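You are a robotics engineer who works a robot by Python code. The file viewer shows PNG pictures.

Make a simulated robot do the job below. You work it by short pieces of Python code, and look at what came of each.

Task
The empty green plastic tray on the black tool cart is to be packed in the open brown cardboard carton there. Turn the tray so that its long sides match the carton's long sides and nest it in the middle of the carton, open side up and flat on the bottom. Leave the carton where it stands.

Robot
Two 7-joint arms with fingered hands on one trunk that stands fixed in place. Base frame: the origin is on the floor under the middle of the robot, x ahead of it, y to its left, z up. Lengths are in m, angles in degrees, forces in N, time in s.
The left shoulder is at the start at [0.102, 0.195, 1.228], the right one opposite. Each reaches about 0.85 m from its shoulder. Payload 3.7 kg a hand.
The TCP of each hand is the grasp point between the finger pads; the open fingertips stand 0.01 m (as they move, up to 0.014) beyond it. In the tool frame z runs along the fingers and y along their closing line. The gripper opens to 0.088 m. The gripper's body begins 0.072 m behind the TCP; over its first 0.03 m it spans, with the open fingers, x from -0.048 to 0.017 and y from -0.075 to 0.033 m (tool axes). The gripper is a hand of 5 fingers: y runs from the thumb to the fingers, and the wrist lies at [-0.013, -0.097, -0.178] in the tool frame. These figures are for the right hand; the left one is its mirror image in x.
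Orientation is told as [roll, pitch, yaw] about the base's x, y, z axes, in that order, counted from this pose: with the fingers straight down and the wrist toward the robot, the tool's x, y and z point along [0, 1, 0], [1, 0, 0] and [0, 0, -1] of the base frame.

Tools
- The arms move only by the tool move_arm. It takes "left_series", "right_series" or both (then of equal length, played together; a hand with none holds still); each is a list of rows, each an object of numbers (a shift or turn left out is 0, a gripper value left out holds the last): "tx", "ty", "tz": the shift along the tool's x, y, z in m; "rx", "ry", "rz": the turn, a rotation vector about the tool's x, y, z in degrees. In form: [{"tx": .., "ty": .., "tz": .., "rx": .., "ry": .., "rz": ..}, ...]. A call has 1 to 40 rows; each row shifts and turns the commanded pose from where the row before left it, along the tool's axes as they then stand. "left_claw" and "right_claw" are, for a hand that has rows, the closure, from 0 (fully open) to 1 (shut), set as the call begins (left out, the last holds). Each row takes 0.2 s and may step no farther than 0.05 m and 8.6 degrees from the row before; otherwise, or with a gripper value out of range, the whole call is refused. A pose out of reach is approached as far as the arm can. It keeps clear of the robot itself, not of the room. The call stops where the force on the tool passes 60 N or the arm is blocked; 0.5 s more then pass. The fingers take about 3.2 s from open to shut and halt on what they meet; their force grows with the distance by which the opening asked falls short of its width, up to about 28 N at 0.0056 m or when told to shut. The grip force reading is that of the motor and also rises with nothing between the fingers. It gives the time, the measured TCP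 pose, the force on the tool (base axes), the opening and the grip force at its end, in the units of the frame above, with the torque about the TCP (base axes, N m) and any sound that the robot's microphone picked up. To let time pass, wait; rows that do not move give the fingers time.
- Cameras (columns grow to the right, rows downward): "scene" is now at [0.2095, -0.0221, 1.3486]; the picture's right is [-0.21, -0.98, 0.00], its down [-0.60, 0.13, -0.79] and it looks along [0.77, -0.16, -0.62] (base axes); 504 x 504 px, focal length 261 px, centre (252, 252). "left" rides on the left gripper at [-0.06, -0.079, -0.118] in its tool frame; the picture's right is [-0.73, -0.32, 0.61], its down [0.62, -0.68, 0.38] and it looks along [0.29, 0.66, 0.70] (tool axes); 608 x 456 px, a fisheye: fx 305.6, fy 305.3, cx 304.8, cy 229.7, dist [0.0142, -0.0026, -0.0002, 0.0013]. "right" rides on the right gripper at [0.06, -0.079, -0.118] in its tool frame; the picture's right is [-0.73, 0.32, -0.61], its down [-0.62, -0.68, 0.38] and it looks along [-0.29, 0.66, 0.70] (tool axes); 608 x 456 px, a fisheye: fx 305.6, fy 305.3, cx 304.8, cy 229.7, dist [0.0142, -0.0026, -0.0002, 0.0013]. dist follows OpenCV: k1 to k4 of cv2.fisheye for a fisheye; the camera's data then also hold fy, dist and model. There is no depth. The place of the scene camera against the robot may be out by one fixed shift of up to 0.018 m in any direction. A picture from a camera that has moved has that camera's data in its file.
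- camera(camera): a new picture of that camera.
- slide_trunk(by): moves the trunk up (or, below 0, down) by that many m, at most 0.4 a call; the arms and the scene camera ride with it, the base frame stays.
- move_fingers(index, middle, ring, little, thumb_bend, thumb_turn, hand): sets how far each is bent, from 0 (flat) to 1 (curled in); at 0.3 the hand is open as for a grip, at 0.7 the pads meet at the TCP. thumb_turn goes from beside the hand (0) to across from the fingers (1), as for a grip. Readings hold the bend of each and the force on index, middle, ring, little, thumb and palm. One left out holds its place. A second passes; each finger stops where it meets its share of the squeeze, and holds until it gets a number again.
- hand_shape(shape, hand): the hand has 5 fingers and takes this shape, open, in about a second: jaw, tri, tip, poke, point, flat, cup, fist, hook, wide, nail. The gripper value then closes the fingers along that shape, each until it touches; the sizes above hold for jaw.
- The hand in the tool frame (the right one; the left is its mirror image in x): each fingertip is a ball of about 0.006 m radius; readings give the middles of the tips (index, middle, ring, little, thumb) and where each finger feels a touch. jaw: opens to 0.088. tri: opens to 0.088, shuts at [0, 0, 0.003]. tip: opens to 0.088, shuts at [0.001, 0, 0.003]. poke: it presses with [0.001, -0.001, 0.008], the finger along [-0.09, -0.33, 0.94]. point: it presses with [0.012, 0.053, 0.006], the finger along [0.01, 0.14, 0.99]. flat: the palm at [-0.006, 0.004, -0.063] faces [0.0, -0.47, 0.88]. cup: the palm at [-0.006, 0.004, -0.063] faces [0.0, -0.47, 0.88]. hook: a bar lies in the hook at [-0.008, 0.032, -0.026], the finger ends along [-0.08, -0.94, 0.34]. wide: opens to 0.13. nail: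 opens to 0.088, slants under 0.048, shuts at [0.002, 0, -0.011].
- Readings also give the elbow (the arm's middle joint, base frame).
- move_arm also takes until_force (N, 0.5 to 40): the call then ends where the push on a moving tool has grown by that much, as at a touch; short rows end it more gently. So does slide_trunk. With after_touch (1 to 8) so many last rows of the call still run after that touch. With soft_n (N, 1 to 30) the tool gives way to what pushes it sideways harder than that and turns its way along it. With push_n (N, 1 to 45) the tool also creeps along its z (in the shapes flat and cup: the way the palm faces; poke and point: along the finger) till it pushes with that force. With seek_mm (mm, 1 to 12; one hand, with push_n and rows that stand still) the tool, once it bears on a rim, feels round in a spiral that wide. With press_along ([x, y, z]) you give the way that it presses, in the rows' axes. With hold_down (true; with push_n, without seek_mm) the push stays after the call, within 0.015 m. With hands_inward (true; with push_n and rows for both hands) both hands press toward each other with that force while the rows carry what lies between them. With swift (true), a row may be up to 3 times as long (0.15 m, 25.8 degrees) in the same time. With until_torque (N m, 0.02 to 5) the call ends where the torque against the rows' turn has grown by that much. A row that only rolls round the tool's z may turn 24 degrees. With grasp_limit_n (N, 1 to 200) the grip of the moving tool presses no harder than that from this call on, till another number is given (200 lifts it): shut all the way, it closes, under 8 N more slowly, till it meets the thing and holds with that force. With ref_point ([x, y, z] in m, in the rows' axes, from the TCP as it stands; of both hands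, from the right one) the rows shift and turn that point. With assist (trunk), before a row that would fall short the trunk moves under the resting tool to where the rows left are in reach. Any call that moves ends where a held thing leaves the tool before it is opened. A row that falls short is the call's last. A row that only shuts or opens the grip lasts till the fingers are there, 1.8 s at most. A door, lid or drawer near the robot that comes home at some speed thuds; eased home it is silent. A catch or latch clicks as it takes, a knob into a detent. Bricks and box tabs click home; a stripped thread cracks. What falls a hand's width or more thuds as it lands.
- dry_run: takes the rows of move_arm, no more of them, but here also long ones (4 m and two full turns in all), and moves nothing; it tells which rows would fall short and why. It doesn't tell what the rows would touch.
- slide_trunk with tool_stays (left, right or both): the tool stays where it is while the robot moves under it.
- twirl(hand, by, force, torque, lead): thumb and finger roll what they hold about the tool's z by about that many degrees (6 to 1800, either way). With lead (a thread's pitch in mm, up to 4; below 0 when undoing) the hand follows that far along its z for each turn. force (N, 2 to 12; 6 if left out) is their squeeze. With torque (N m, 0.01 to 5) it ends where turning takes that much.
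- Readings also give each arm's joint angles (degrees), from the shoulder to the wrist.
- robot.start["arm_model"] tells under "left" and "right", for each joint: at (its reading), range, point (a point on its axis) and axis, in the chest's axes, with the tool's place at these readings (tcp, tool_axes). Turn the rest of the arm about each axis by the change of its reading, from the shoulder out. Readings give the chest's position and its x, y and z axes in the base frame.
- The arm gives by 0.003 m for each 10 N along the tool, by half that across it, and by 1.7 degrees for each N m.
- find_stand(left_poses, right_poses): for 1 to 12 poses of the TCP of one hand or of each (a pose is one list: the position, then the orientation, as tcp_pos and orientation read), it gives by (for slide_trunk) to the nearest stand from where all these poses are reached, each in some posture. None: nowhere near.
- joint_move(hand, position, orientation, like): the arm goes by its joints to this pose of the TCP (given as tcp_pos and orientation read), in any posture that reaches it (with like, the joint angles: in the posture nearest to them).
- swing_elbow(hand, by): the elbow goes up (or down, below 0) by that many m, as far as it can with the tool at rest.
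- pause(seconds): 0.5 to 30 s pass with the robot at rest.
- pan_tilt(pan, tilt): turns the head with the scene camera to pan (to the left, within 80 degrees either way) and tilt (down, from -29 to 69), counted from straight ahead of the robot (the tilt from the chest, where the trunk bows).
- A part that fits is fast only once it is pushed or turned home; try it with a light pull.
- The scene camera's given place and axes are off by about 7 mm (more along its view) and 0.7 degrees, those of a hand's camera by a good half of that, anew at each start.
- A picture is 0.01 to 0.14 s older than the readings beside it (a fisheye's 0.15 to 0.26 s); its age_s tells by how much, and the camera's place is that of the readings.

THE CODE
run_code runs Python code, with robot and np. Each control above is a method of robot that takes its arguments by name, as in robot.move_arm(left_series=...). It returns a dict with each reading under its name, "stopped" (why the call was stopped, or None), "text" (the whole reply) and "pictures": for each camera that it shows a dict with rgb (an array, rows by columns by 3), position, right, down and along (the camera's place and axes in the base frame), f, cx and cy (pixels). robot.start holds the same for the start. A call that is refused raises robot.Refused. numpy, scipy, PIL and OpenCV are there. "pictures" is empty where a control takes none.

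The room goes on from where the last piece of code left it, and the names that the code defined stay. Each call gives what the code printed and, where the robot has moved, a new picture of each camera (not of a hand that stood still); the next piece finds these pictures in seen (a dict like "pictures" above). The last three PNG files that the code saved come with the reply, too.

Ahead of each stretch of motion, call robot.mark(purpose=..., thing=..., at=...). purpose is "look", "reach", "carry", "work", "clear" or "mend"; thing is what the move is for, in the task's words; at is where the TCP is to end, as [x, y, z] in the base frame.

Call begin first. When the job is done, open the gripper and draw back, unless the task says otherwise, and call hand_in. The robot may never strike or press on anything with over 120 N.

Request:
begin()

```text
The code runs in /workdir/runs/start0.
clock: 0.0
left_tcp_pos: [0.4692, 0.0559, 1.3328]
left_orientation: [-0.1, 0.0, 0.2]
left_ft_force: [0.8, -0.3, -0.7]
left_wrist_torque: [0.01, 0.04, 0.02]
left_grip_width: 0.0875
left_finger_force: 0.1
left_shape: jaw
left_bend: [0.3, 0.3, 0.3, 0.3, 0.3, 0.97]
left_finger forces: [0.0, 0.0, 0.0, 0.0, 0.0, 0.0]
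left_fingertips: [[-0.0056, 0.0497, 0.0017], [0.0089, 0.0497, 0.0038], [0.0224, 0.0495, -0.0007], [0.0358, 0.0481, -0.0151], [0.0007, -0.0501, 0.0012]]
left_joint angles: [129.9, 32.3, -70.1, 111.3, 90.1, -107.1, 78.0]
left_elbow: [0.3515, 0.3507, 1.3858]
right_tcp_pos: [0.3622, -0.2365, 1.3726]
right_orientation: [0.0, 0.1, 0.1]
right_ft_force: [0.5, -0.8, 0.0]
right_wrist_torque: [0.01, 0.0, -0.03]
right_grip_width: 0.0877
right_finger_force: 0.0
right_shape: jaw
right_bend: [0.3, 0.3, 0.3, 0.3, 0.3, 0.97]
right_finger forces: [0.1, 0.0, 0.0, 0.0, 0.1, 0.1]
right_fingertips: [[0.0051, 0.0482, 0.0024], [-0.0092, 0.0496, 0.0031], [-0.0229, 0.0497, -0.0001], [-0.0361, 0.0481, -0.0162], [-0.0002, -0.0495, 0.0012]]
right_joint angles: [29.4, 128.4, 32.0, 121.5, -53.8, 79.0, -135.4]
right_elbow: [0.052, -0.4477, 1.4446]
trunk travel left (down, up): [-0.247, 0.169]
chest position: [0.0816, -0.0006, 1.2309]
chest axes: [[0.9847, 0.0, -0.1745], [0.0, 1.0, 0.0], [0.1745, 0.0, 0.9847]]
head pan, tilt: [-12.0, 38.0]
at 0 s; pictures: scene, right, left
```

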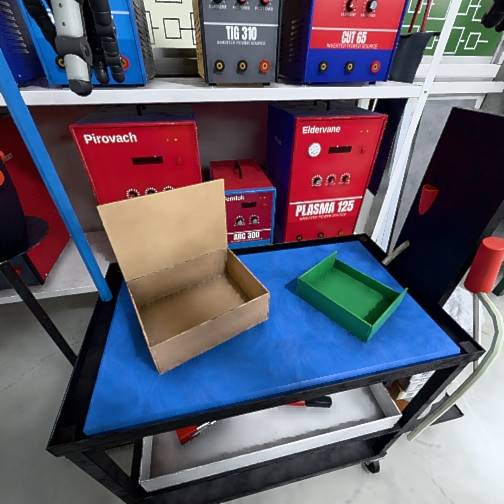

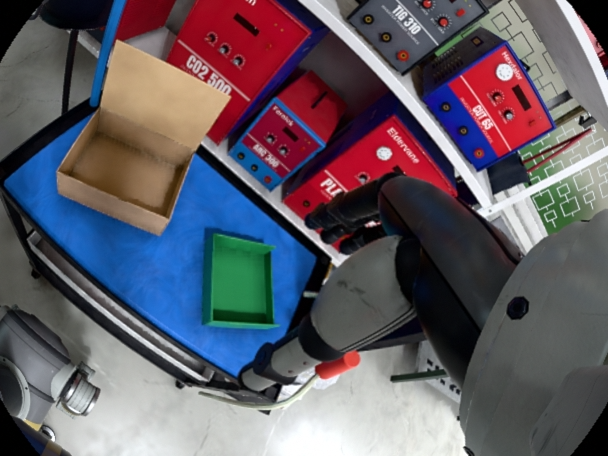

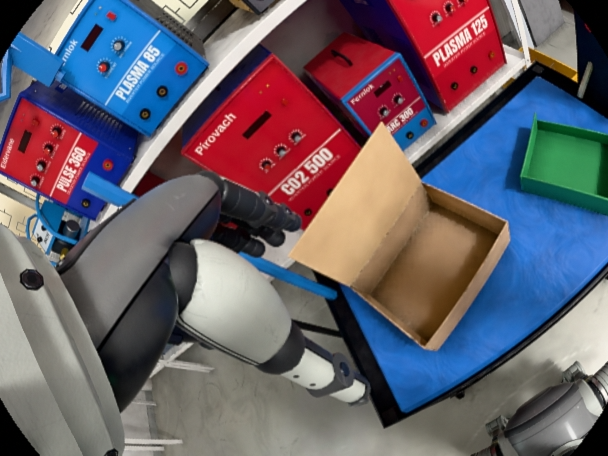

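```python
import numpy as np, cv2
from PIL import Image
S=robot.start
print(S.keys())
P0=S['pictures']
for k,p in P0.items():
    print(k,{a:(b if a!='rgb' else b.shape) for a,b in p.items()})
print(S['arm_model'])
def crop(p,box,s,name,grid=True):
    im=Image.fromarray(p['rgb']).crop(box).resize(((box[2]-box[0])*s,(box[3]-box[1])*s),Image.BICUBIC)
    a=np.array(im).copy()
    if grid:
        for x in range((box[0]//10+1)*10,box[2],10):
            X=int((x-box[0]+.5)*s)
            cv2.line(a,(X,0),(X,8),(255,255,0),1)
            if x%20==0: cv2.putText(a,str(x),(X-12,20),0,0.4,(255,255,0),1)
        for y in range((box[1]//10+1)*10,box[3],10):
            Y=int((y-box[1]+.5)*s)
            cv2.line(a,(0,Y),(8,Y),(255,255,0),1)
            if y%20==0: cv2.putText(a,str(y),(10,Y+4),0,0.4,(255,255,0),1)
    Image.fromarray(a).save(name)
crop(P0['scene'],(285,240,420,355),8,'a.png')
crop(P0['right'],(185,215,300,345),8,'b.png')
crop(P0['scene'],(85,170,285,385),5,'c.png')
```

```text
dict_keys(['stopped', 'text', 'clock', 'left_tcp_pos', 'left_orientation', 'left_ft_force', 'left_wrist_torque', 'left_grip_width', 'left_finger_force', 'left_shape', 'left_bend', 'left_finger forces', 'left_fingertips', 'left_joint angles', 'left_elbow', 'right_tcp_pos', 'right_orientation', 'right_ft_force', 'right_wrist_torque', 'right_grip_width', 'right_finger_force', 'right_shape', 'right_bend', 'right_finger forces', 'right_fingertips', 'right_joint angles', 'right_elbow', 'trunk travel left (down, up)', 'chest position', 'chest axes', 'head pan, tilt', 'pictures', 'arm_model'])
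scene {'position': array([ 0.2095, -0.0221,  1.3486]), 'right': array([-0.2073, -0.9783,  0.    ]), 'down': array([-0.6018,  0.1275, -0.7884]), 'along': array([ 0.7713, -0.1635, -0.6152]), 'f': 261.4, 'cx': 252.0, 'cy': 252.0, 'age_s': 0.111, 'rgb': (504, 504, 3)}
right {'position': array([ 0.2828, -0.1765,  1.4907]), 'right': array([ 0.3233, -0.7262,  0.6067]), 'down': array([-0.6826, -0.623 , -0.3819]), 'along': array([ 0.6554, -0.2908, -0.6971]), 'f': 305.6, 'cx': 304.8, 'cy': 229.7, 'fy': 305.3, 'dist': array([ 0.0142, -0.0026, -0.0002,  0.0013]), 'model': 'fisheye', 'age_s': 0.187, 'rgb': (456, 608, 3)}
left {'position': array([ 0.3899, -0.0033,  1.4521]), 'right': array([-0.3229, -0.727 , -0.606 ]), 'down': array([-0.6822,  0.6225, -0.3834]), 'along': array([ 0.656 ,  0.2897, -0.697 ]), 'f': 305.6, 'cx': 304.8, 'cy': 229.7, 'fy': 305.3, 'dist': array([ 0.0142, -0.0026, -0.0002,  0.0013]), 'model': 'fisheye', 'age_s': 0.188, 'rgb': (456, 608, 3)}
{'left': {'at': [129.9, 32.31, -70.12, 111.29, 90.11, -107.11, 78.03], 'range': [[-66.0, 170.0], [-23.0, 147.0], [-147.0, 147.0], [2.0, 144.0], [-164.0, 164.0], [-115.0, 115.0], [-172.0, 172.0]], 'point': [[0.02, 0.125, 0.0], [0.02, 0.195, 0.0], [0.0847, 0.2484, 0.0541], [0.2408, 0.3491, 0.1979], [0.2529, 0.2635, 0.2535], [0.2364, 0.0682, 0.326], [0.2766, 0.0682, 0.2885]], 'axis': [[0.0, -1.0, 0.0], [-0.6415, 0.0, 0.7671], [-0.6483, -0.5346, -0.5422], [0.7427, -0.2874, -0.6048], [0.0793, 0.9346, -0.3467], [-0.6663, -0.209, -0.7158], [-0.732, 0.0, 0.6814]], 'slides': [False, False, False, False, False, False, False], 'tcp': [0.3628, 0.0556, 0.1678], 'tool_axes': [[-0.0012, 1.0, -0.0012], [0.9847, 0.0014, 0.1745], [0.1745, -0.001, -0.9847]]}, 'right': {'at': [29.44, 128.41, 32.04, 121.5, -53.85, 79.05, -135.35], 'range': [[-66.0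, 170.0], [-23.0, 147.0], [-147.0, 147.0], [2.0, 144.0], [-164.0, 164.0], [-115.0, 115.0], [-172.0, 172.0]], 'point': [[0.02, -0.125, 0.0], [0.02, -0.195, 0.0], [-0.0105, -0.2732, 0.054], [-0.0656, -0.4459, 0.2034], [-0.0046, -0.3929, 0.2669], [0.1238, -0.2487, 0.3466], [0.164, -0.2486, 0.309]], 'axis': [[0.0, -1.0, 0.0], [-0.8709, 0.0, -0.4914], [-0.3053, -0.7836, 0.541], [-0.7885, 0.5266, 0.3178], [0.6148, 0.6904, 0.3812], [-0.4803, 0.7111, -0.5135], [0.731, 0.0009, -0.6824]], 'slides': [False, False, False, False, False, False, False], 'tcp': [0.25, -0.2359, 0.1882], 'tool_axes': [[-0.001, 1.0, 0.0003], [0.9849, 0.0009, 0.1731], [0.1731, 0.0005, -0.9849]]}}
at 0 s; pictures: a.png, b.png, c.png
```

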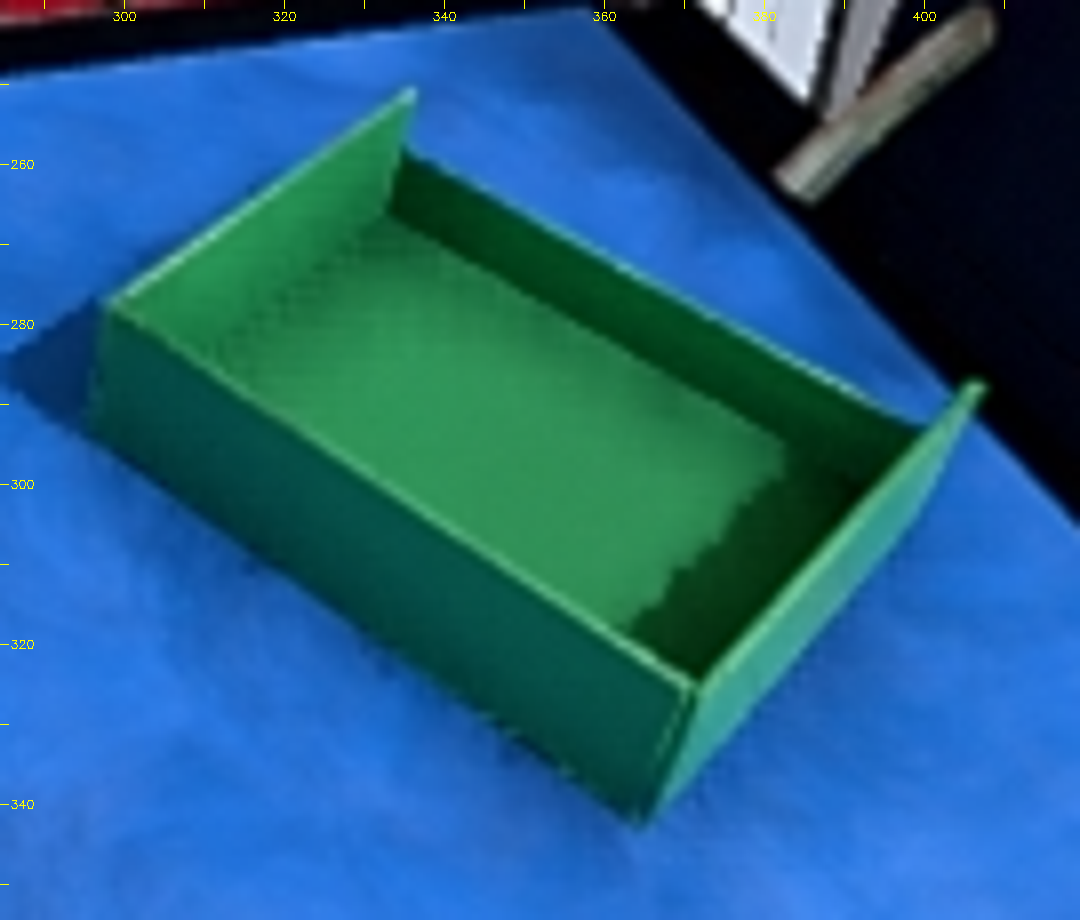

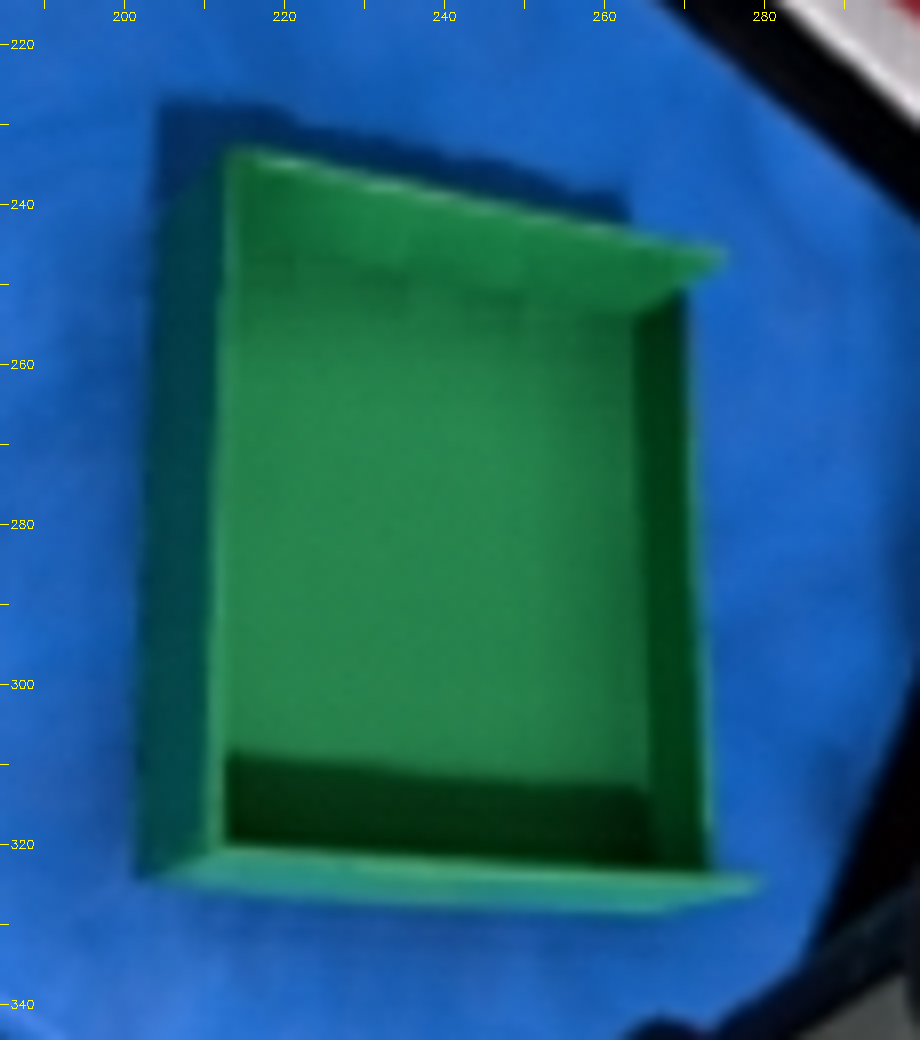

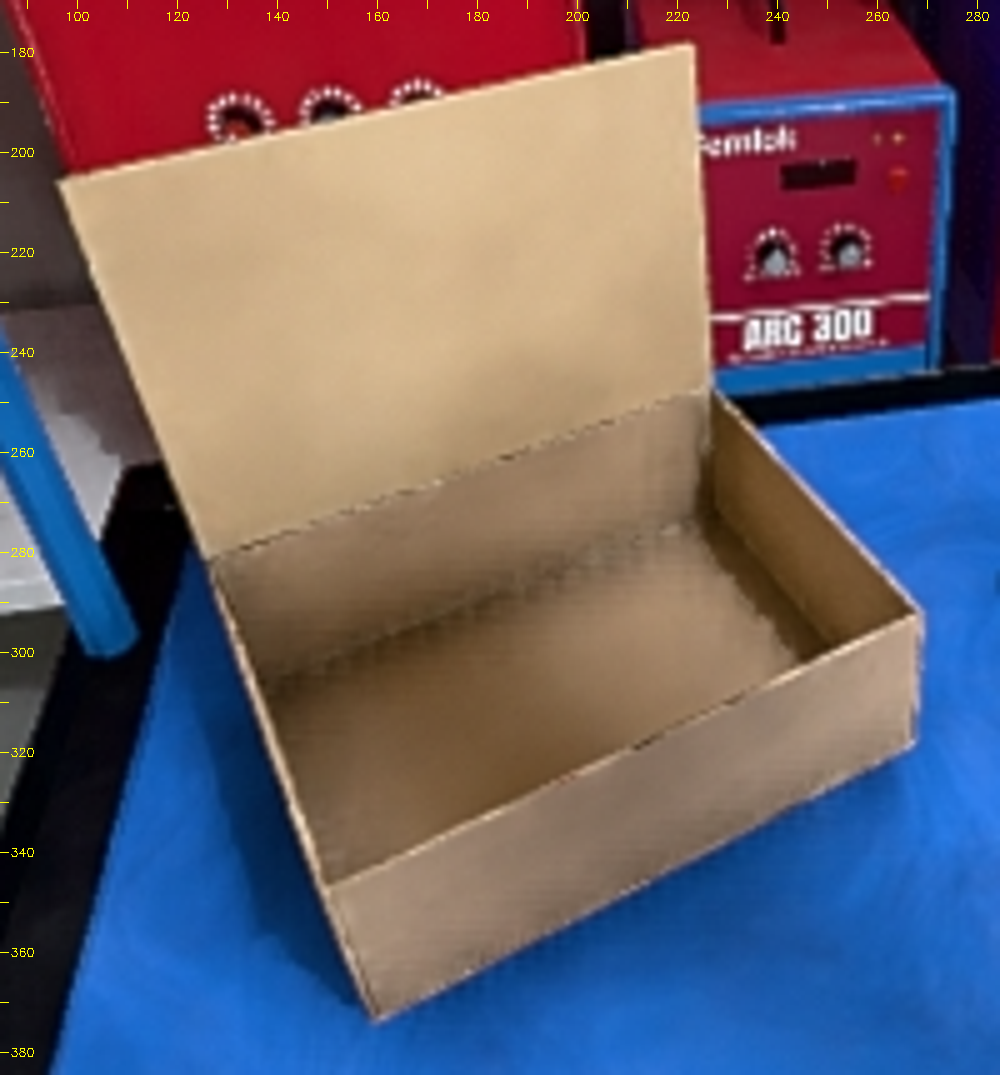

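```python
crop(P0['right'],(45,30,240,245),5,'a.png')
crop(P0['left'],(280,115,520,360),4,'b.png')
crop(P0['left'],(505,100,608,220),8,'c.png')
```

```text
at 0 s; pictures: a.png, b.png, c.png
```

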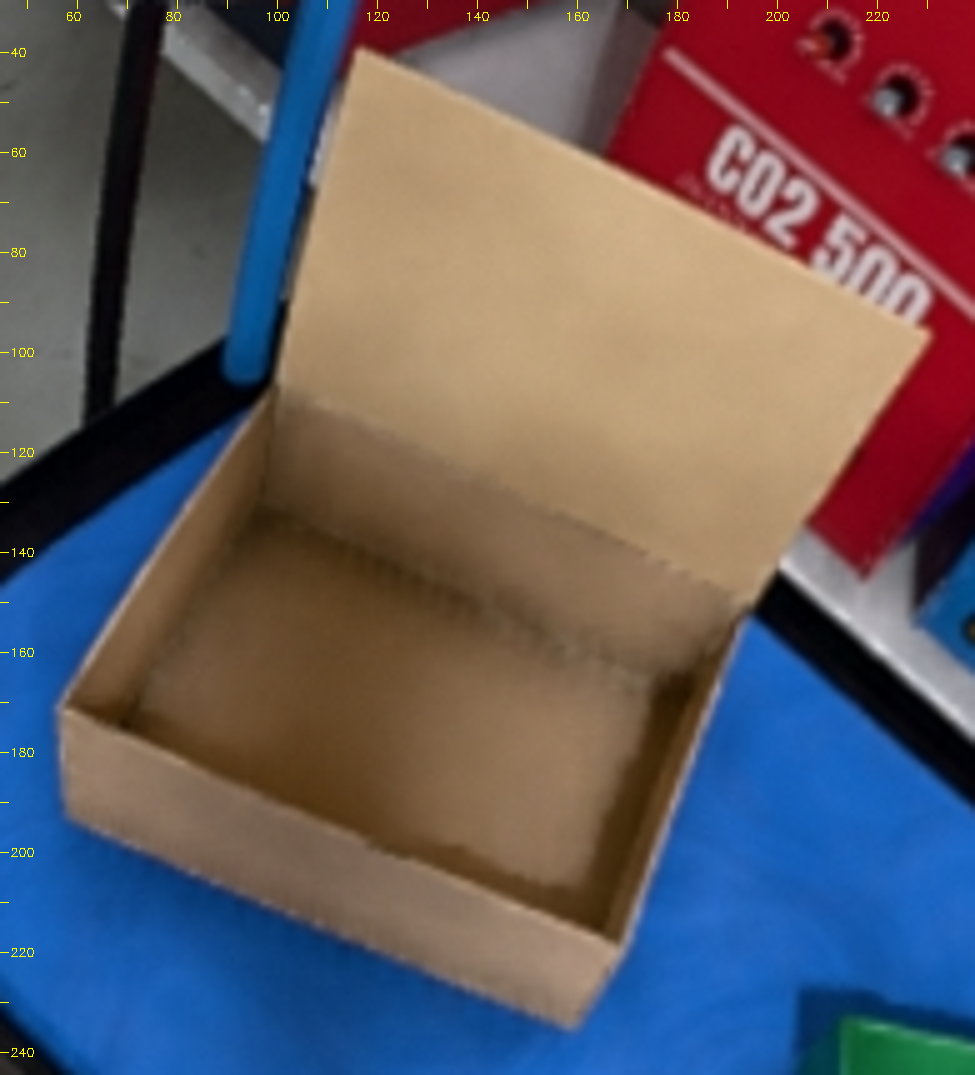

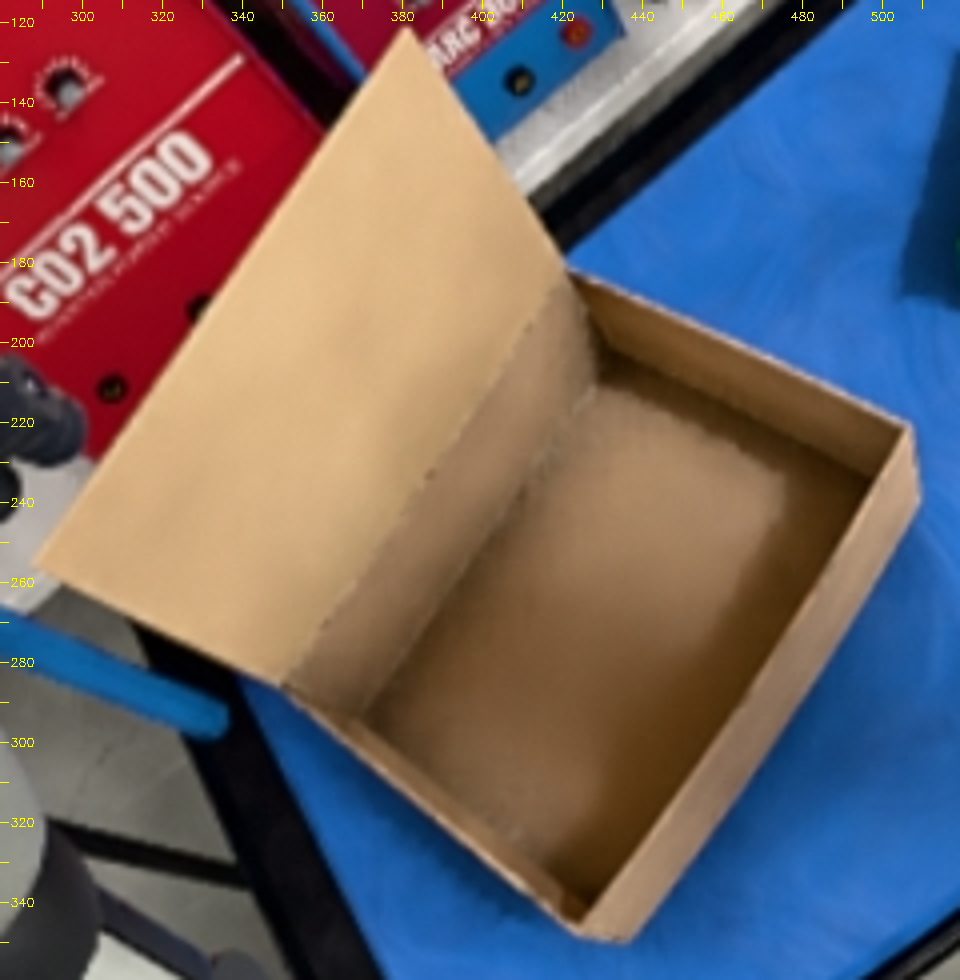

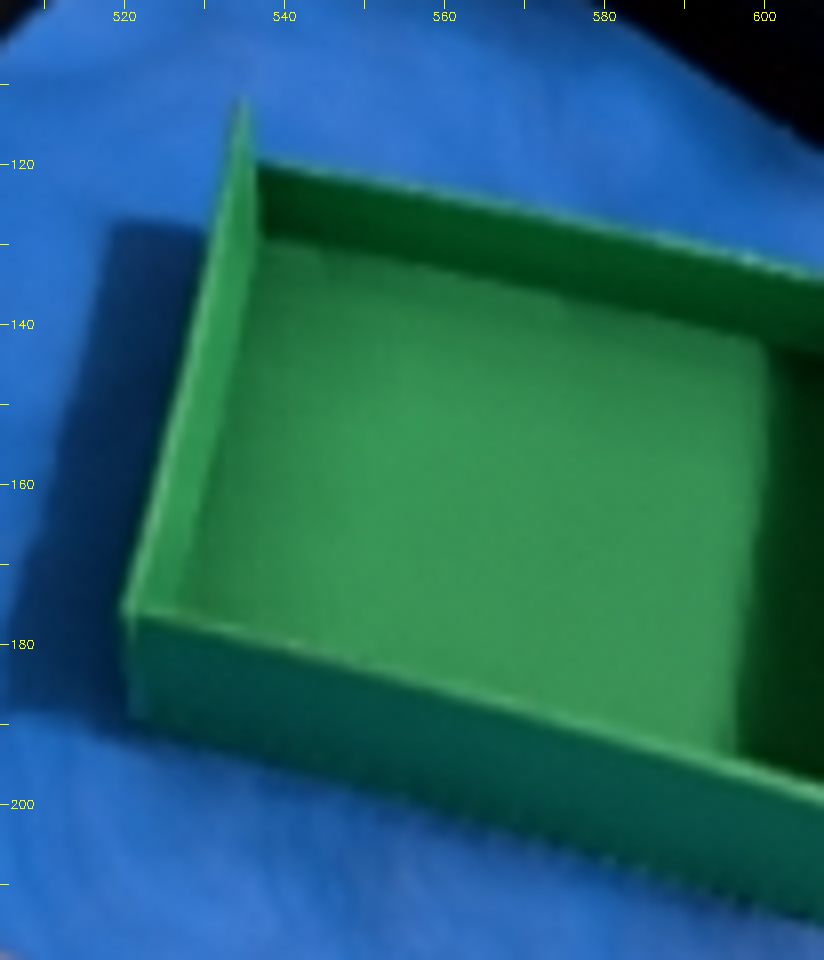

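```python
from scipy.optimize import least_squares
from scipy.spatial.transform import Rotation as Rot
def camR(p): 
    M=np.array([p['right'],p['down'],p['along']]).T
    u,_,vt=np.linalg.svd(M); return u@vt
def proj(p,X,b=np.zeros(6)):
    R=camR(p); c=(np.atleast_2d(X)-p['position'])@R
    c=(c-b[:3])@Rot.from_rotvec(b[3:]).as_matrix()
    if p.get('model')=='fisheye':
        r=np.hypot(c[:,0],c[:,1]); th=np.arctan2(r,c[:,2]); k=p['dist']
        td=th*(1+k[0]*th**2+k[1]*th**4+k[2]*th**6+k[3]*th**8)
        return np.c_[p['f']*td*c[:,0]/r+p['cx'],p['fy']*td*c[:,1]/r+p['cy']]
    return np.c_[p['f']*c[:,0]/c[:,2]+p['cx'],p['f']*c[:,1]/c[:,2]+p['cy']]
def cv(o,s,d): return {k:np.array(o)+np.array(v)/s-.5 for k,v in d.items()}
obs=[('scene',P0['scene'],{**cv((285,240),8,dict(At=(104,300),Bt=(412,87),Ct=(985,384),Dt=(697,692),Ab=(90,432),Db=(643,830))),
  **cv((85,170),5,dict(FLt=(326,890),FRt=(921,611),BRt=(712,387),BLt=(209,562),FLb=(376,1021),FRb=(914,742),LL=(59,181),LR=(693,43)))}),
 ('right',P0['right'],{**cv((185,215),8,dict(At=(226,145),Bt=(728,250),Ct=(765,885),Dt=(208,855),Db=(134,880),Cb=(660,914))),
  **cv((45,30),5,dict(FLt=(57,708),FRt=(624,948),BRt=(751,606),BLt=(274,385),FLb=(67,816),FRb=(576,1030),LL=(358,45),LR=(932,335)))}),
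 ('left',P0['left'],{**cv((505,100),8,dict(At=(122,610),Bt=(243,95),Ab=(131,718))),
  **cv((280,115),4,dict(FLt=(578,936),FRt=(909,424),BRt=(569,268),BLt=(281,686),FLb=(628,940),FRb=(921,497),LL=(34,568),LR=(408,27)))})]
names=sorted({k for o in obs for k in o[2]})
for n in names:
    oo=[(o[1],o[2][n]) for o in obs if n in o[2]]
    if len(oo)>1:
        r=least_squares(lambda X:np.concatenate([proj(p,X)[0]-u for p,u in oo]),[.6,0,.8])
        print(n,r.x.round(4),np.abs(r.fun).max().round(1))
def boxpts(cx,cy,yaw,L,W,z0,H):
    # yaw: direction of short axis (away from the robot)
    u=np.array([np.cos(yaw),np.sin(yaw),0]); v=np.array([-np.sin(yaw),np.cos(yaw),0]); c=np.array([cx,cy,z0]); h=np.array([0,0,H])
    q=[c-u*W/2+v*L/2,c+u*W/2+v*L/2,c+u*W/2-v*L/2,c-u*W/2-v*L/2]
    return q,[a+h for a in q],u,v
def model(x):
    z0=x[0]; d={}
    b,t,u,v=boxpts(*x[1:6],z0,x[6])
    for i,n in enumerate('ABCD'): d[n+'b']=b[i]; d[n+'t']=t[i]
    b,t,u,v=boxpts(*x[7:12],z0,x[12])
    for i,n in enumerate(['FL','BL','BR','FR']): d[n+'b']=b[i]; d[n+'t']=t[i]
    d['LL']=d['BLt']+u*x[13]+[0,0,x[14]]; d['LR']=d['BRt']+u*x[13]+[0,0,x[14]]
    return d
ci={'scene':15,'right':21,'left':27}
sig={'scene':np.r_[[.011]*3,[np.radians(.6)]*3],'right':np.r_[[.003]*3,[np.radians(.35)]*3],'left':np.r_[[.003]*3,[np.radians(.35)]*3]}
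def res(x):
    d=model(x); r=[]
    for c,p,o in obs:
        b=x[ci[c]:ci[c]+6]
        for n,u in o.items(): r+=list((proj(p,d[n],b)[0]-u)/.6)
    for c in ci: r+=list(x[ci[c]:ci[c]+6]/sig[c])
    return np.array(r)
x0=np.r_[.8,.6,-.35,-1,.22,.15,.06,.65,0,.3,.3,.2,.1,.05,.2,np.zeros(18)]
fit=least_squares(res,x0); X=fit.x
np.set_printoptions(suppress=True,precision=4,linewidth=150)
sd=np.sqrt(np.diag(np.linalg.inv(fit.jac.T@fit.jac)))
print(X[:15],np.degrees(X[[3,9]]));print(sd[:15]);print(X[15:].reshape(3,6)); print(np.abs(fit.fun).max(),fit.fun.std())
for k,v in model(X).items(): print(k,v)
```

```text
Ab [ 0.6502 -0.2324  0.8394] 0.3
At [ 0.6414 -0.2248  0.9101] 0.8
BLt [0.6777 0.1703 0.9378] 2.4
BRt [ 0.7682 -0.0689  0.9326] 1.3
Bt [ 0.7262 -0.37    0.9071] 1.3
Ct [ 0.5538 -0.4644  0.9101] 0.3
Db [ 0.4687 -0.3183  0.8609] 0.6
Dt [ 0.4695 -0.3179  0.9175] 0.1
FLb [0.4928 0.1022 0.8582] 2.0
FLt [0.4909 0.1008 0.9482] 3.0
FRb [ 0.5799 -0.1349  0.8544] 0.9
FRt [ 0.581  -0.1344  0.9406] 1.2
LL [0.6775 0.1697 1.1271] 4.0
LR [ 0.7747 -0.0704  1.1194] 2.4
[ 0.8641  0.595  -0.3398 -1.0504  0.1926  0.1634  0.056   0.6242  0.0182  0.3488  0.2505  0.1904  0.0854 -0.0017  0.1867] [-60.1825  19.9836]
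[0.0145 0.0071 0.0068 0.0053 0.0047 0.0041 0.0018 0.0077 0.0037 0.0046 0.0059 0.0046 0.0024 0.002  0.0048]
[[-0.0062  0.0019 -0.0081  0.0129  0.0022 -0.0017]
 [-0.0007 -0.0009 -0.0031  0.0048  0.0014 -0.0052]
 [ 0.0026 -0.0021  0.0023  0.0004 -0.0012  0.005 ]]
1.5159843222263212 0.5228595140656931
Ab [ 0.6379 -0.221   0.8641]
At [ 0.6379 -0.221   0.9201]
Bb [ 0.7192 -0.3628  0.8641]
Bt [ 0.7192 -0.3628  0.9201]
Cb [ 0.5521 -0.4586  0.8641]
Ct [ 0.5521 -0.4586  0.9201]
Db [ 0.4709 -0.3168  0.8641]
Dt [ 0.4709 -0.3168  0.9201]
FLb [0.492  0.1034 0.8641]
FLt [0.492  0.1034 0.9495]
BLb [0.6709 0.1684 0.8641]
BLt [0.6709 0.1684 0.9495]
BRb [ 0.7565 -0.067   0.8641]
BRt [ 0.7565 -0.067   0.9495]
FRb [ 0.5776 -0.1321  0.8641]
FRt [ 0.5776 -0.1321  0.9495]
LL [0.6693 0.1678 1.1362]
LR [ 0.7549 -0.0676  1.1362]
at 0 s; pictures: none, as the robot has not moved
```

```python
robot.mark(purpose="look",thing="green plastic tray and the hand that is to grip it",at=list(S['right_tcp_pos']))
r=robot.pan_tilt(pan=-48,tilt=15)
print(r['text'])
P1=robot.camera(camera='scene')['pictures']['scene']
print({a:b for a,b in P1.items() if a!='rgb'})
```

```text
clock: 1.4
left_tcp_pos: [0.4692, 0.0559, 1.3329]
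left_orientation: [-0.1, 0.0, 0.2]
left_ft_force: [-0.1, 0.5, 0.3]
left_wrist_torque: [-0.04, -0.02, 0.0]
left_grip_width: 0.0875
left_finger_force: 0.1
left_shape: jaw
left_bend: [0.3, 0.3, 0.3, 0.3, 0.3, 0.97]
left_finger forces: [0.0, 0.0, 0.0, 0.0, 0.0, 0.0]
left_fingertips: [[-0.0056, 0.0497, 0.0017], [0.0089, 0.0497, 0.0038], [0.0224, 0.0495, -0.0007], [0.0358, 0.0481, -0.0151], [0.0007, -0.0501, 0.0012]]
left_joint angles: [129.9, 32.3, -70.1, 111.3, 90.1, -107.1, 78.0]
left_elbow: [0.3515, 0.3507, 1.3858]
right_tcp_pos: [0.3622, -0.2365, 1.3726]
right_orientation: [0.0, 0.1, 0.1]
right_ft_force: [-0.2, 0.4, -1.0]
right_wrist_torque: [0.0, -0.01, 0.01]
right_grip_width: 0.0877
right_finger_force: 0.0
right_shape: jaw
right_bend: [0.3, 0.3, 0.3, 0.3, 0.3, 0.97]
right_finger forces: [0.0, 0.0, 0.1, 0.0, 0.0, 0.1]
right_fingertips: [[0.0051, 0.0482, 0.0024], [-0.0092, 0.0496, 0.0031], [-0.0229, 0.0497, -0.0001], [-0.0361, 0.0481, -0.0162], [-0.0002, -0.0495, 0.0012]]
right_joint angles: [29.4, 128.4, 32.0, 121.5, -53.8, 79.0, -135.4]
right_elbow: [0.052, -0.4477, 1.4446]
trunk travel left (down, up): [-0.247, 0.169]
chest position: [0.0816, -0.0006, 1.2309]
chest axes: [[0.9847, 0.0, -0.1745], [0.0, 1.0, 0.0], [0.1745, 0.0, 0.9847]]
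head pan, tilt: [-48.1, 15.1]
{'position': array([ 0.1841, -0.0882,  1.3943]), 'right': array([-0.7438, -0.6684,  0.    ]), 'down': array([-0.1739,  0.1935, -0.9656]), 'along': array([ 0.6454, -0.7182, -0.2602]), 'f': 261.4, 'cx': 252.0, 'cy': 252.0, 'age_s': 0.102}
at 1 s; pictures: scene
```

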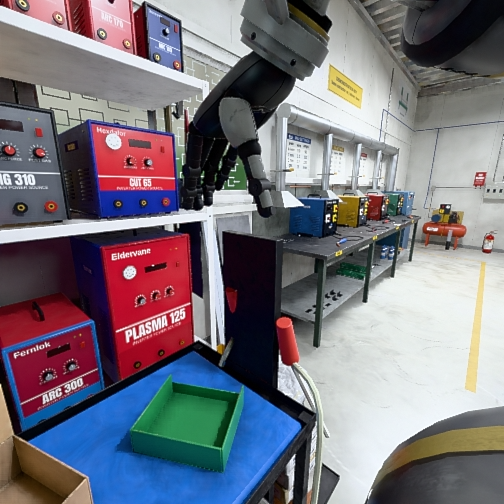

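```python
R0=np.array([[0,1,0],[1,0,0],[0,0,-1.]]).T
def Rof(o): return Rot.from_euler('xyz',o,degrees=True).as_matrix()@R0
def pose(r,h='right'): return np.array(r[h+'_tcp_pos']),Rof(r[h+'_orientation'])
def show(p,box,s,name,pts=[],lines=[],b=np.zeros(6),gamma=1.0):
    im=Image.fromarray(p['rgb']).crop(box).resize(((box[2]-box[0])*s,(box[3]-box[1])*s),Image.BICUBIC)
    a=(255*(np.array(im)/255.)**gamma).astype(np.uint8).copy()
    f=lambda Xs:((proj(p,Xs,b)-box[:2]+.5)*s)
    for L in lines:
        q=f(np.linspace(L[0],L[1],12)).round().astype(np.int32)
        cv2.polylines(a,[q],False,L[2] if len(L)>2 else (255,255,0),1,cv2.LINE_AA)
    for Xp in pts:
        cv2.circle(a,tuple(int(v) for v in f(Xp)[0].round()),4,(255,0,255),-1)
    Image.fromarray(a).save(name)
t,R=pose(r)
tips=[t+R@np.array(q) for q in r['right_fingertips']]
G=[(t+R@[0,y,-.14],t+R@[0,y,.02],(255,255,0) if abs(y)>1e-6 else (255,0,0)) for y in np.arange(-.08,.061,.02)]+[(t+R@[0,-.08,z],t+R@[0,.06,z],(255,255,0) if abs(z)>1e-6 else (255,0,0)) for z in np.arange(-.14,.021,.02)]
show(P1,(160,20,340,240),5,'a.png',tips,G,gamma=.6)
show(P1,(160,20,340,240),5,'b.png',gamma=.5)
crop(P1,(120,365,255,480),8,'c.png')
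```

```text
at 1 s; pictures: a.png, b.png, c.png
```

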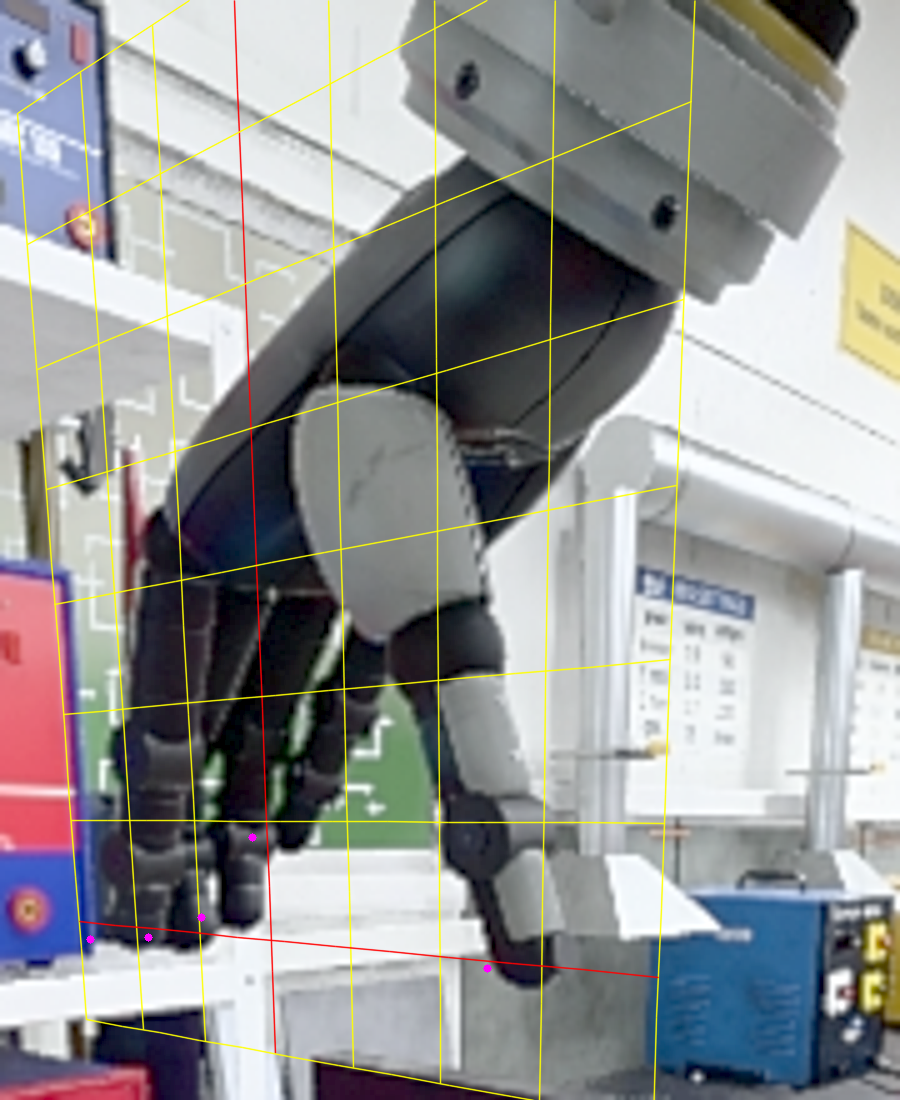

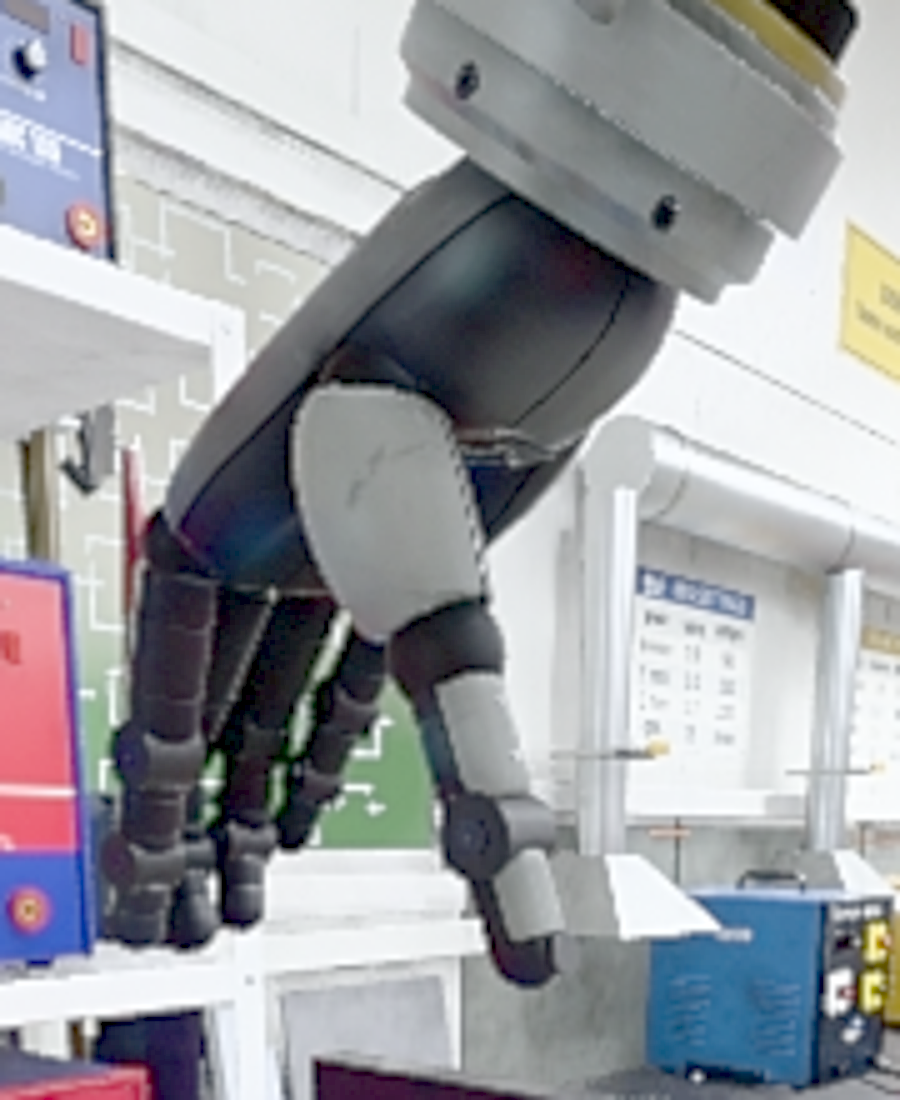

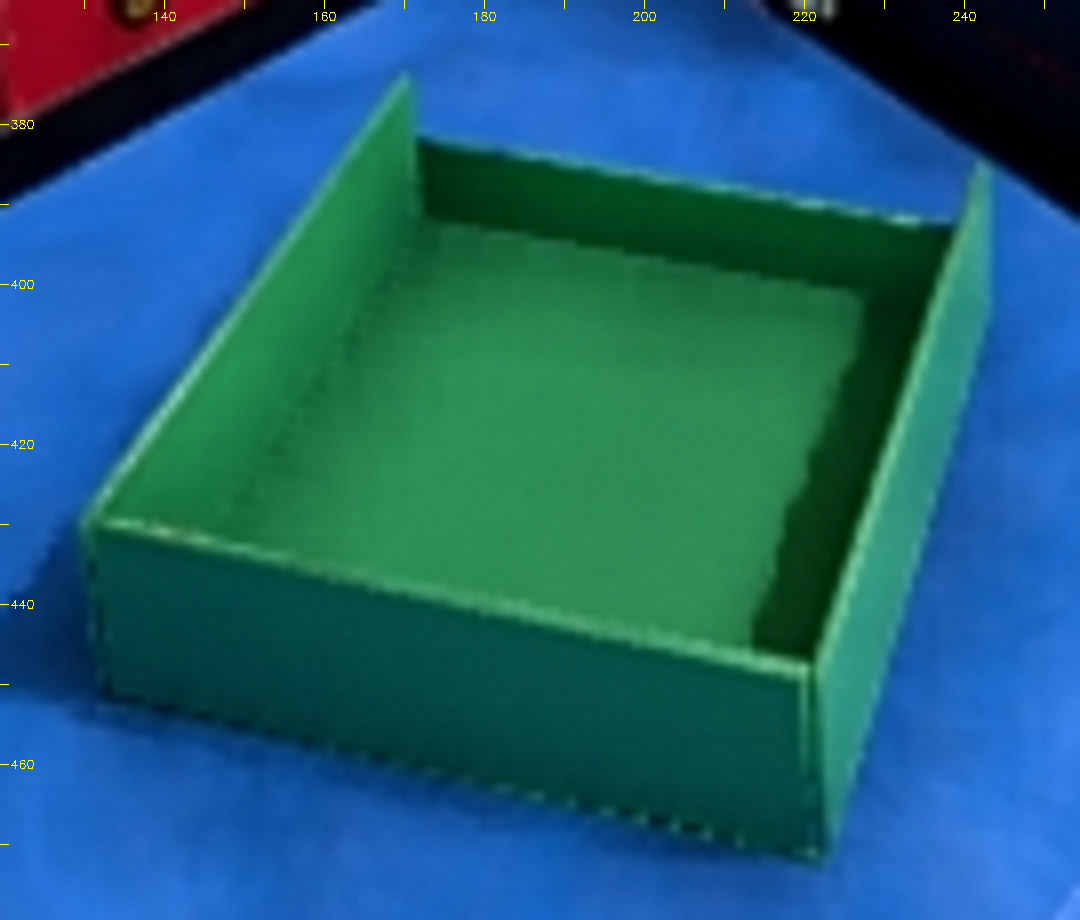

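```python
obs.append(('scene',P1,cv((120,365),8,dict(At=(82,520),Bt=(408,71),Ct=(988,160),Dt=(828,668),Db=(830,864),Ab=(98,697),Cb=(993,315)))))
known=[('scene',P1,tips[i],u,1.2) for i,u in cv((160,20),5,{0:(135,920),1:(193,922),2:(240,905),3:(293,828),4:(523,958)}).items()]
def res(x):
    d=model(x); r=[]
    for c,p,o in obs:
        b=x[ci[c]:ci[c]+6]
        for n,u in o.items(): r+=list((proj(p,d[n],b)[0]-u)/.5)
    for c,p,Xk,u,s in known: r+=list((proj(p,Xk,x[ci[c]:ci[c]+6])[0]-u)/s)
    for c in ci: r+=list(x[ci[c]:ci[c]+6]/sig[c])
    return np.array(r)
def dofit():
    global X
    fit=least_squares(res,X); X=fit.x
    sd=np.sqrt(np.diag(np.linalg.inv(fit.jac.T@fit.jac)))
    print(X[:15],np.degrees(X[[3,9]]));print(sd[:15]);print(X[15:].reshape(3,6)); print(np.abs(fit.fun).max(),fit.fun.std())
    return fit
fit=dofit()
M=model(X)
def tri(oo):
    r=least_squares(lambda Y:np.concatenate([proj(p,Y,X[ci[c]:ci[c]+6])[0]-u for c,p,u in oo]),[.6,-.3,.9]); return r.x,np.abs(r.fun).max()
print('red top',tri([('scene',P0['scene'],(495,242)),('right',P0['right'],(356,359)),('scene',P1,(284,322))]))
print('pole foot',tri([('scene',P0['scene'],(106,298)),('right',P0['right'],(93,104)),('left',P0['left'],(333,294))]))
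def Rgrip(yaw,tilt): return Rot.from_euler('z',yaw,degrees=True).as_matrix()@R0@Rot.from_euler('x',tilt,degrees=True).as_matrix()
def eul(R): return Rot.from_matrix(R@R0.T).as_euler('xyz',degrees=True)
Rg=Rgrip(30,12); print(Rg@[0,np.sin(.21),np.cos(.21)],eul(Rg))
def rows_from(poses,t,R):
    out=[]
    for t2,R2 in poses:
        d=R.T@(t2-t); w=Rot.from_matrix(R.T@R2).as_rotvec(degrees=True)
        out.append(dict(zip(['tx','ty','tz','rx','ry','rz'],map(float,np.r_[d,w])))); t,R=t2,R2
    return out
g=(M['Ct']+M['Dt'])/2; print(g)
cc=np.r_[X[7:9],X[0]]; vv=np.array([-np.sin(X[9]),np.cos(X[9]),0])
pl=cc-vv*X[4]/2+[0,0,X[6]]; print(pl)
t,R=pose(r)
way=[(g+[0,0,.08],Rg),(g+[0,0,-.02],Rg),(g+[0,0,.12],Rg),((g+pl)/2+[0,0,.12],Rgrip(70,12)),(pl+[0,0,.12],Rgrip(110,12)),(pl+[0,0,-.02],Rgrip(110,12))]
print(robot.dry_run(right_series=rows_from(way,t,R))['text'])
```

```text
[ 0.8474  0.6018 -0.3486 -1.0361  0.198   0.1681  0.0584  0.6276  0.0203  0.3603  0.2577  0.1952  0.0878 -0.0001  0.1911] [-59.3618  20.6465]
[0.0058 0.0052 0.0035 0.0033 0.0022 0.0019 0.0009 0.0053 0.0016 0.0026 0.0027 0.0023 0.0014 0.0017 0.0026]
[[-0.0054  0.0068 -0.0121  0.0098 -0.0002 -0.012 ]
 [ 0.0026  0.0019 -0.0056  0.0065 -0.0003 -0.0161]
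 [ 0.0026 -0.0011  0.0014 -0.0067 -0.0017 -0.003 ]]
2.628705986629285 0.7398394459925502
red top (array([ 0.5287, -0.5979,  1.0423]), np.float64(1.2097520736318188))
pole foot (array([0.7464, 0.2662, 0.8214]), np.float64(1.0720146971421514))
[ 0.0005  0.0003 -1.    ] [ 0. 12. 30.]
[ 0.5166 -0.3991  0.9058]
[ 0.6625 -0.0723  0.9058]
right hand would fall short: row 1, 2, 3, 4, 5, 6 (row 1: joint 7 at its end (1 is at the shoulder); short by 0.1 m and 8.0 degrees; another posture of the arm reaches the last pose; with assist the robot looks for a place from which the rows are in reach)
right fingertips at the last pose, as now bent (base frame): [[0.641, -0.029, 0.874], [0.654, -0.023, 0.873], [0.667, -0.018, 0.876], [0.679, -0.012, 0.892], [0.679, -0.118, 0.896]]
at 1 s; pictures: scene
```

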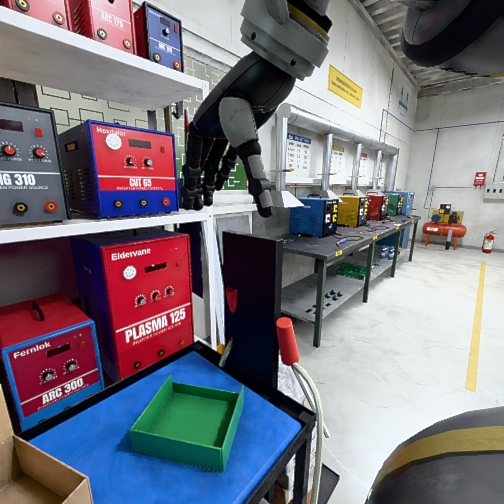

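```python
AM=S['arm_model']['right']
Cp=np.array(S['chest position']); CR=np.array(S['chest axes']).T
def fk(q,Cp=Cp,CR=CR):
    Rr=np.eye(3); tr=np.zeros(3); pts=[]
    for i in range(7):
        a=np.array(AM['axis'][i]); a=a/np.linalg.norm(a); p=np.array(AM['point'][i])
        pts.append(Cp+CR@(Rr@p+tr))
        Ri=Rot.from_rotvec(a*np.radians(q[i]-AM['at'][i])).as_matrix()
        tr=tr+Rr@(p-Ri@p); Rr=Rr@Ri
    return Cp+CR@(Rr@np.array(AM['tcp'])+tr),CR@Rr@np.array(AM['tool_axes']).T,pts
lo,hi=np.array(AM['range']).T
def ik(t,R,q0,Cp=Cp,w=1e-5):
    def f(q):
        a,B,_=fk(q,Cp); return np.r_[a-t,.2*Rot.from_matrix(R.T@B).as_rotvec(),w*(q-q0)]
    s=least_squares(f,np.clip(q0,lo+1,hi-1),bounds=(lo,hi)); return s.x,np.linalg.norm(s.fun[:6])
print(fk(AM['at'])[0])
rng=np.random.default_rng(0)
for nm,(tt,RR) in [('grip',way[1]),('place',way[-1])]:
    print(nm)
    sol=[]
    for k in range(25):
        q,e=ik(tt,RR,lo+(hi-lo)*rng.random(7))
        if e<1e-3: sol.append((q.round(0),fk(q)[2][3].round(2)))
    for s in sorted(sol,key=lambda s:(s[0][5]>0,s[0][2])): print(*s)
print(robot.find_stand(right_poses=[list(map(float,np.r_[a,eul(b)])) for a,b in way])['text'])
```

```text
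[ 0.3606 -0.2365  1.3726]
grip
[ 47.  75. -52.  97.  82. -53. -13.] [ 0.18 -0.51  1.15]
[ 21.  46.   3.  97.  58. -85. -25.] [ 0.17 -0.43  1.01]
[ 21.  42.   6.  97.  55. -88. -27.] [ 0.18 -0.42  0.99]
[ 21.  40.   8.  97.  53. -91. -29.] [ 0.18 -0.41  0.98]
[ 22.  38.   9.  97.  51. -92. -30.] [ 0.18 -0.41  0.98]
[ 118.    4.  139.   97.  -81.  -55. -133.] [ 0.42 -0.24  1.31]
[ 124.   11.  147.   97.  -88.  -45. -135.] [ 0.41 -0.28  1.33]
[ 124.   71. -147.   97.  -79.   30.  166.] [ 0.23 -0.5   1.25]
[  87.   77. -100.   97.  -91.   43.  168.] [ 0.2  -0.51  1.2 ]
[  21.   51.   -2.   97. -118.   80.  158.] [ 0.17 -0.45  1.03]
[  21.   49.   -0.   97. -120.   82.  157.] [ 0.17 -0.45  1.02]
[  35.    8.   36.   97. -164.  111.  121.] [ 0.26 -0.26  0.94]
[-62. 107.  41.  97. -82.  33. 167.] [ 0.22 -0.51  1.24]
place
[ 88.  14. -96.  44. 114. -72. -86.] [ 0.42 -0.25  1.16]
[ 79.  13. -71.  44.  91. -82. -84.] [ 0.41 -0.24  1.12]
[ 89.  14. -99.  44. -63.  71.  93.] [ 0.42 -0.25  1.16]
[ 82.  14. -80.  44. -81.  78.  96.] [ 0.42 -0.25  1.13]
[ 76.  12. -62.  44. -97.  85.  96.] [ 0.41 -0.24  1.11]
[  65.   -7.   -1.   44. -158.  104.   81.] [ 0.39 -0.15  1.06]
[ 72. -23.  47.  44. 151. 103.  62.] [ 0.39 -0.09  1.1 ]
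[101. -23. 133.  44.  78.  77.  50.] [ 0.42 -0.09  1.21]
[102. -21. 140.  44.  71.  74.  50.] [ 0.42 -0.09  1.22]
[104. -19. 147.  44.  65.  72.  52.] [ 0.42 -0.1   1.22]
by: -0.1
at 1 s; pictures: scene
```

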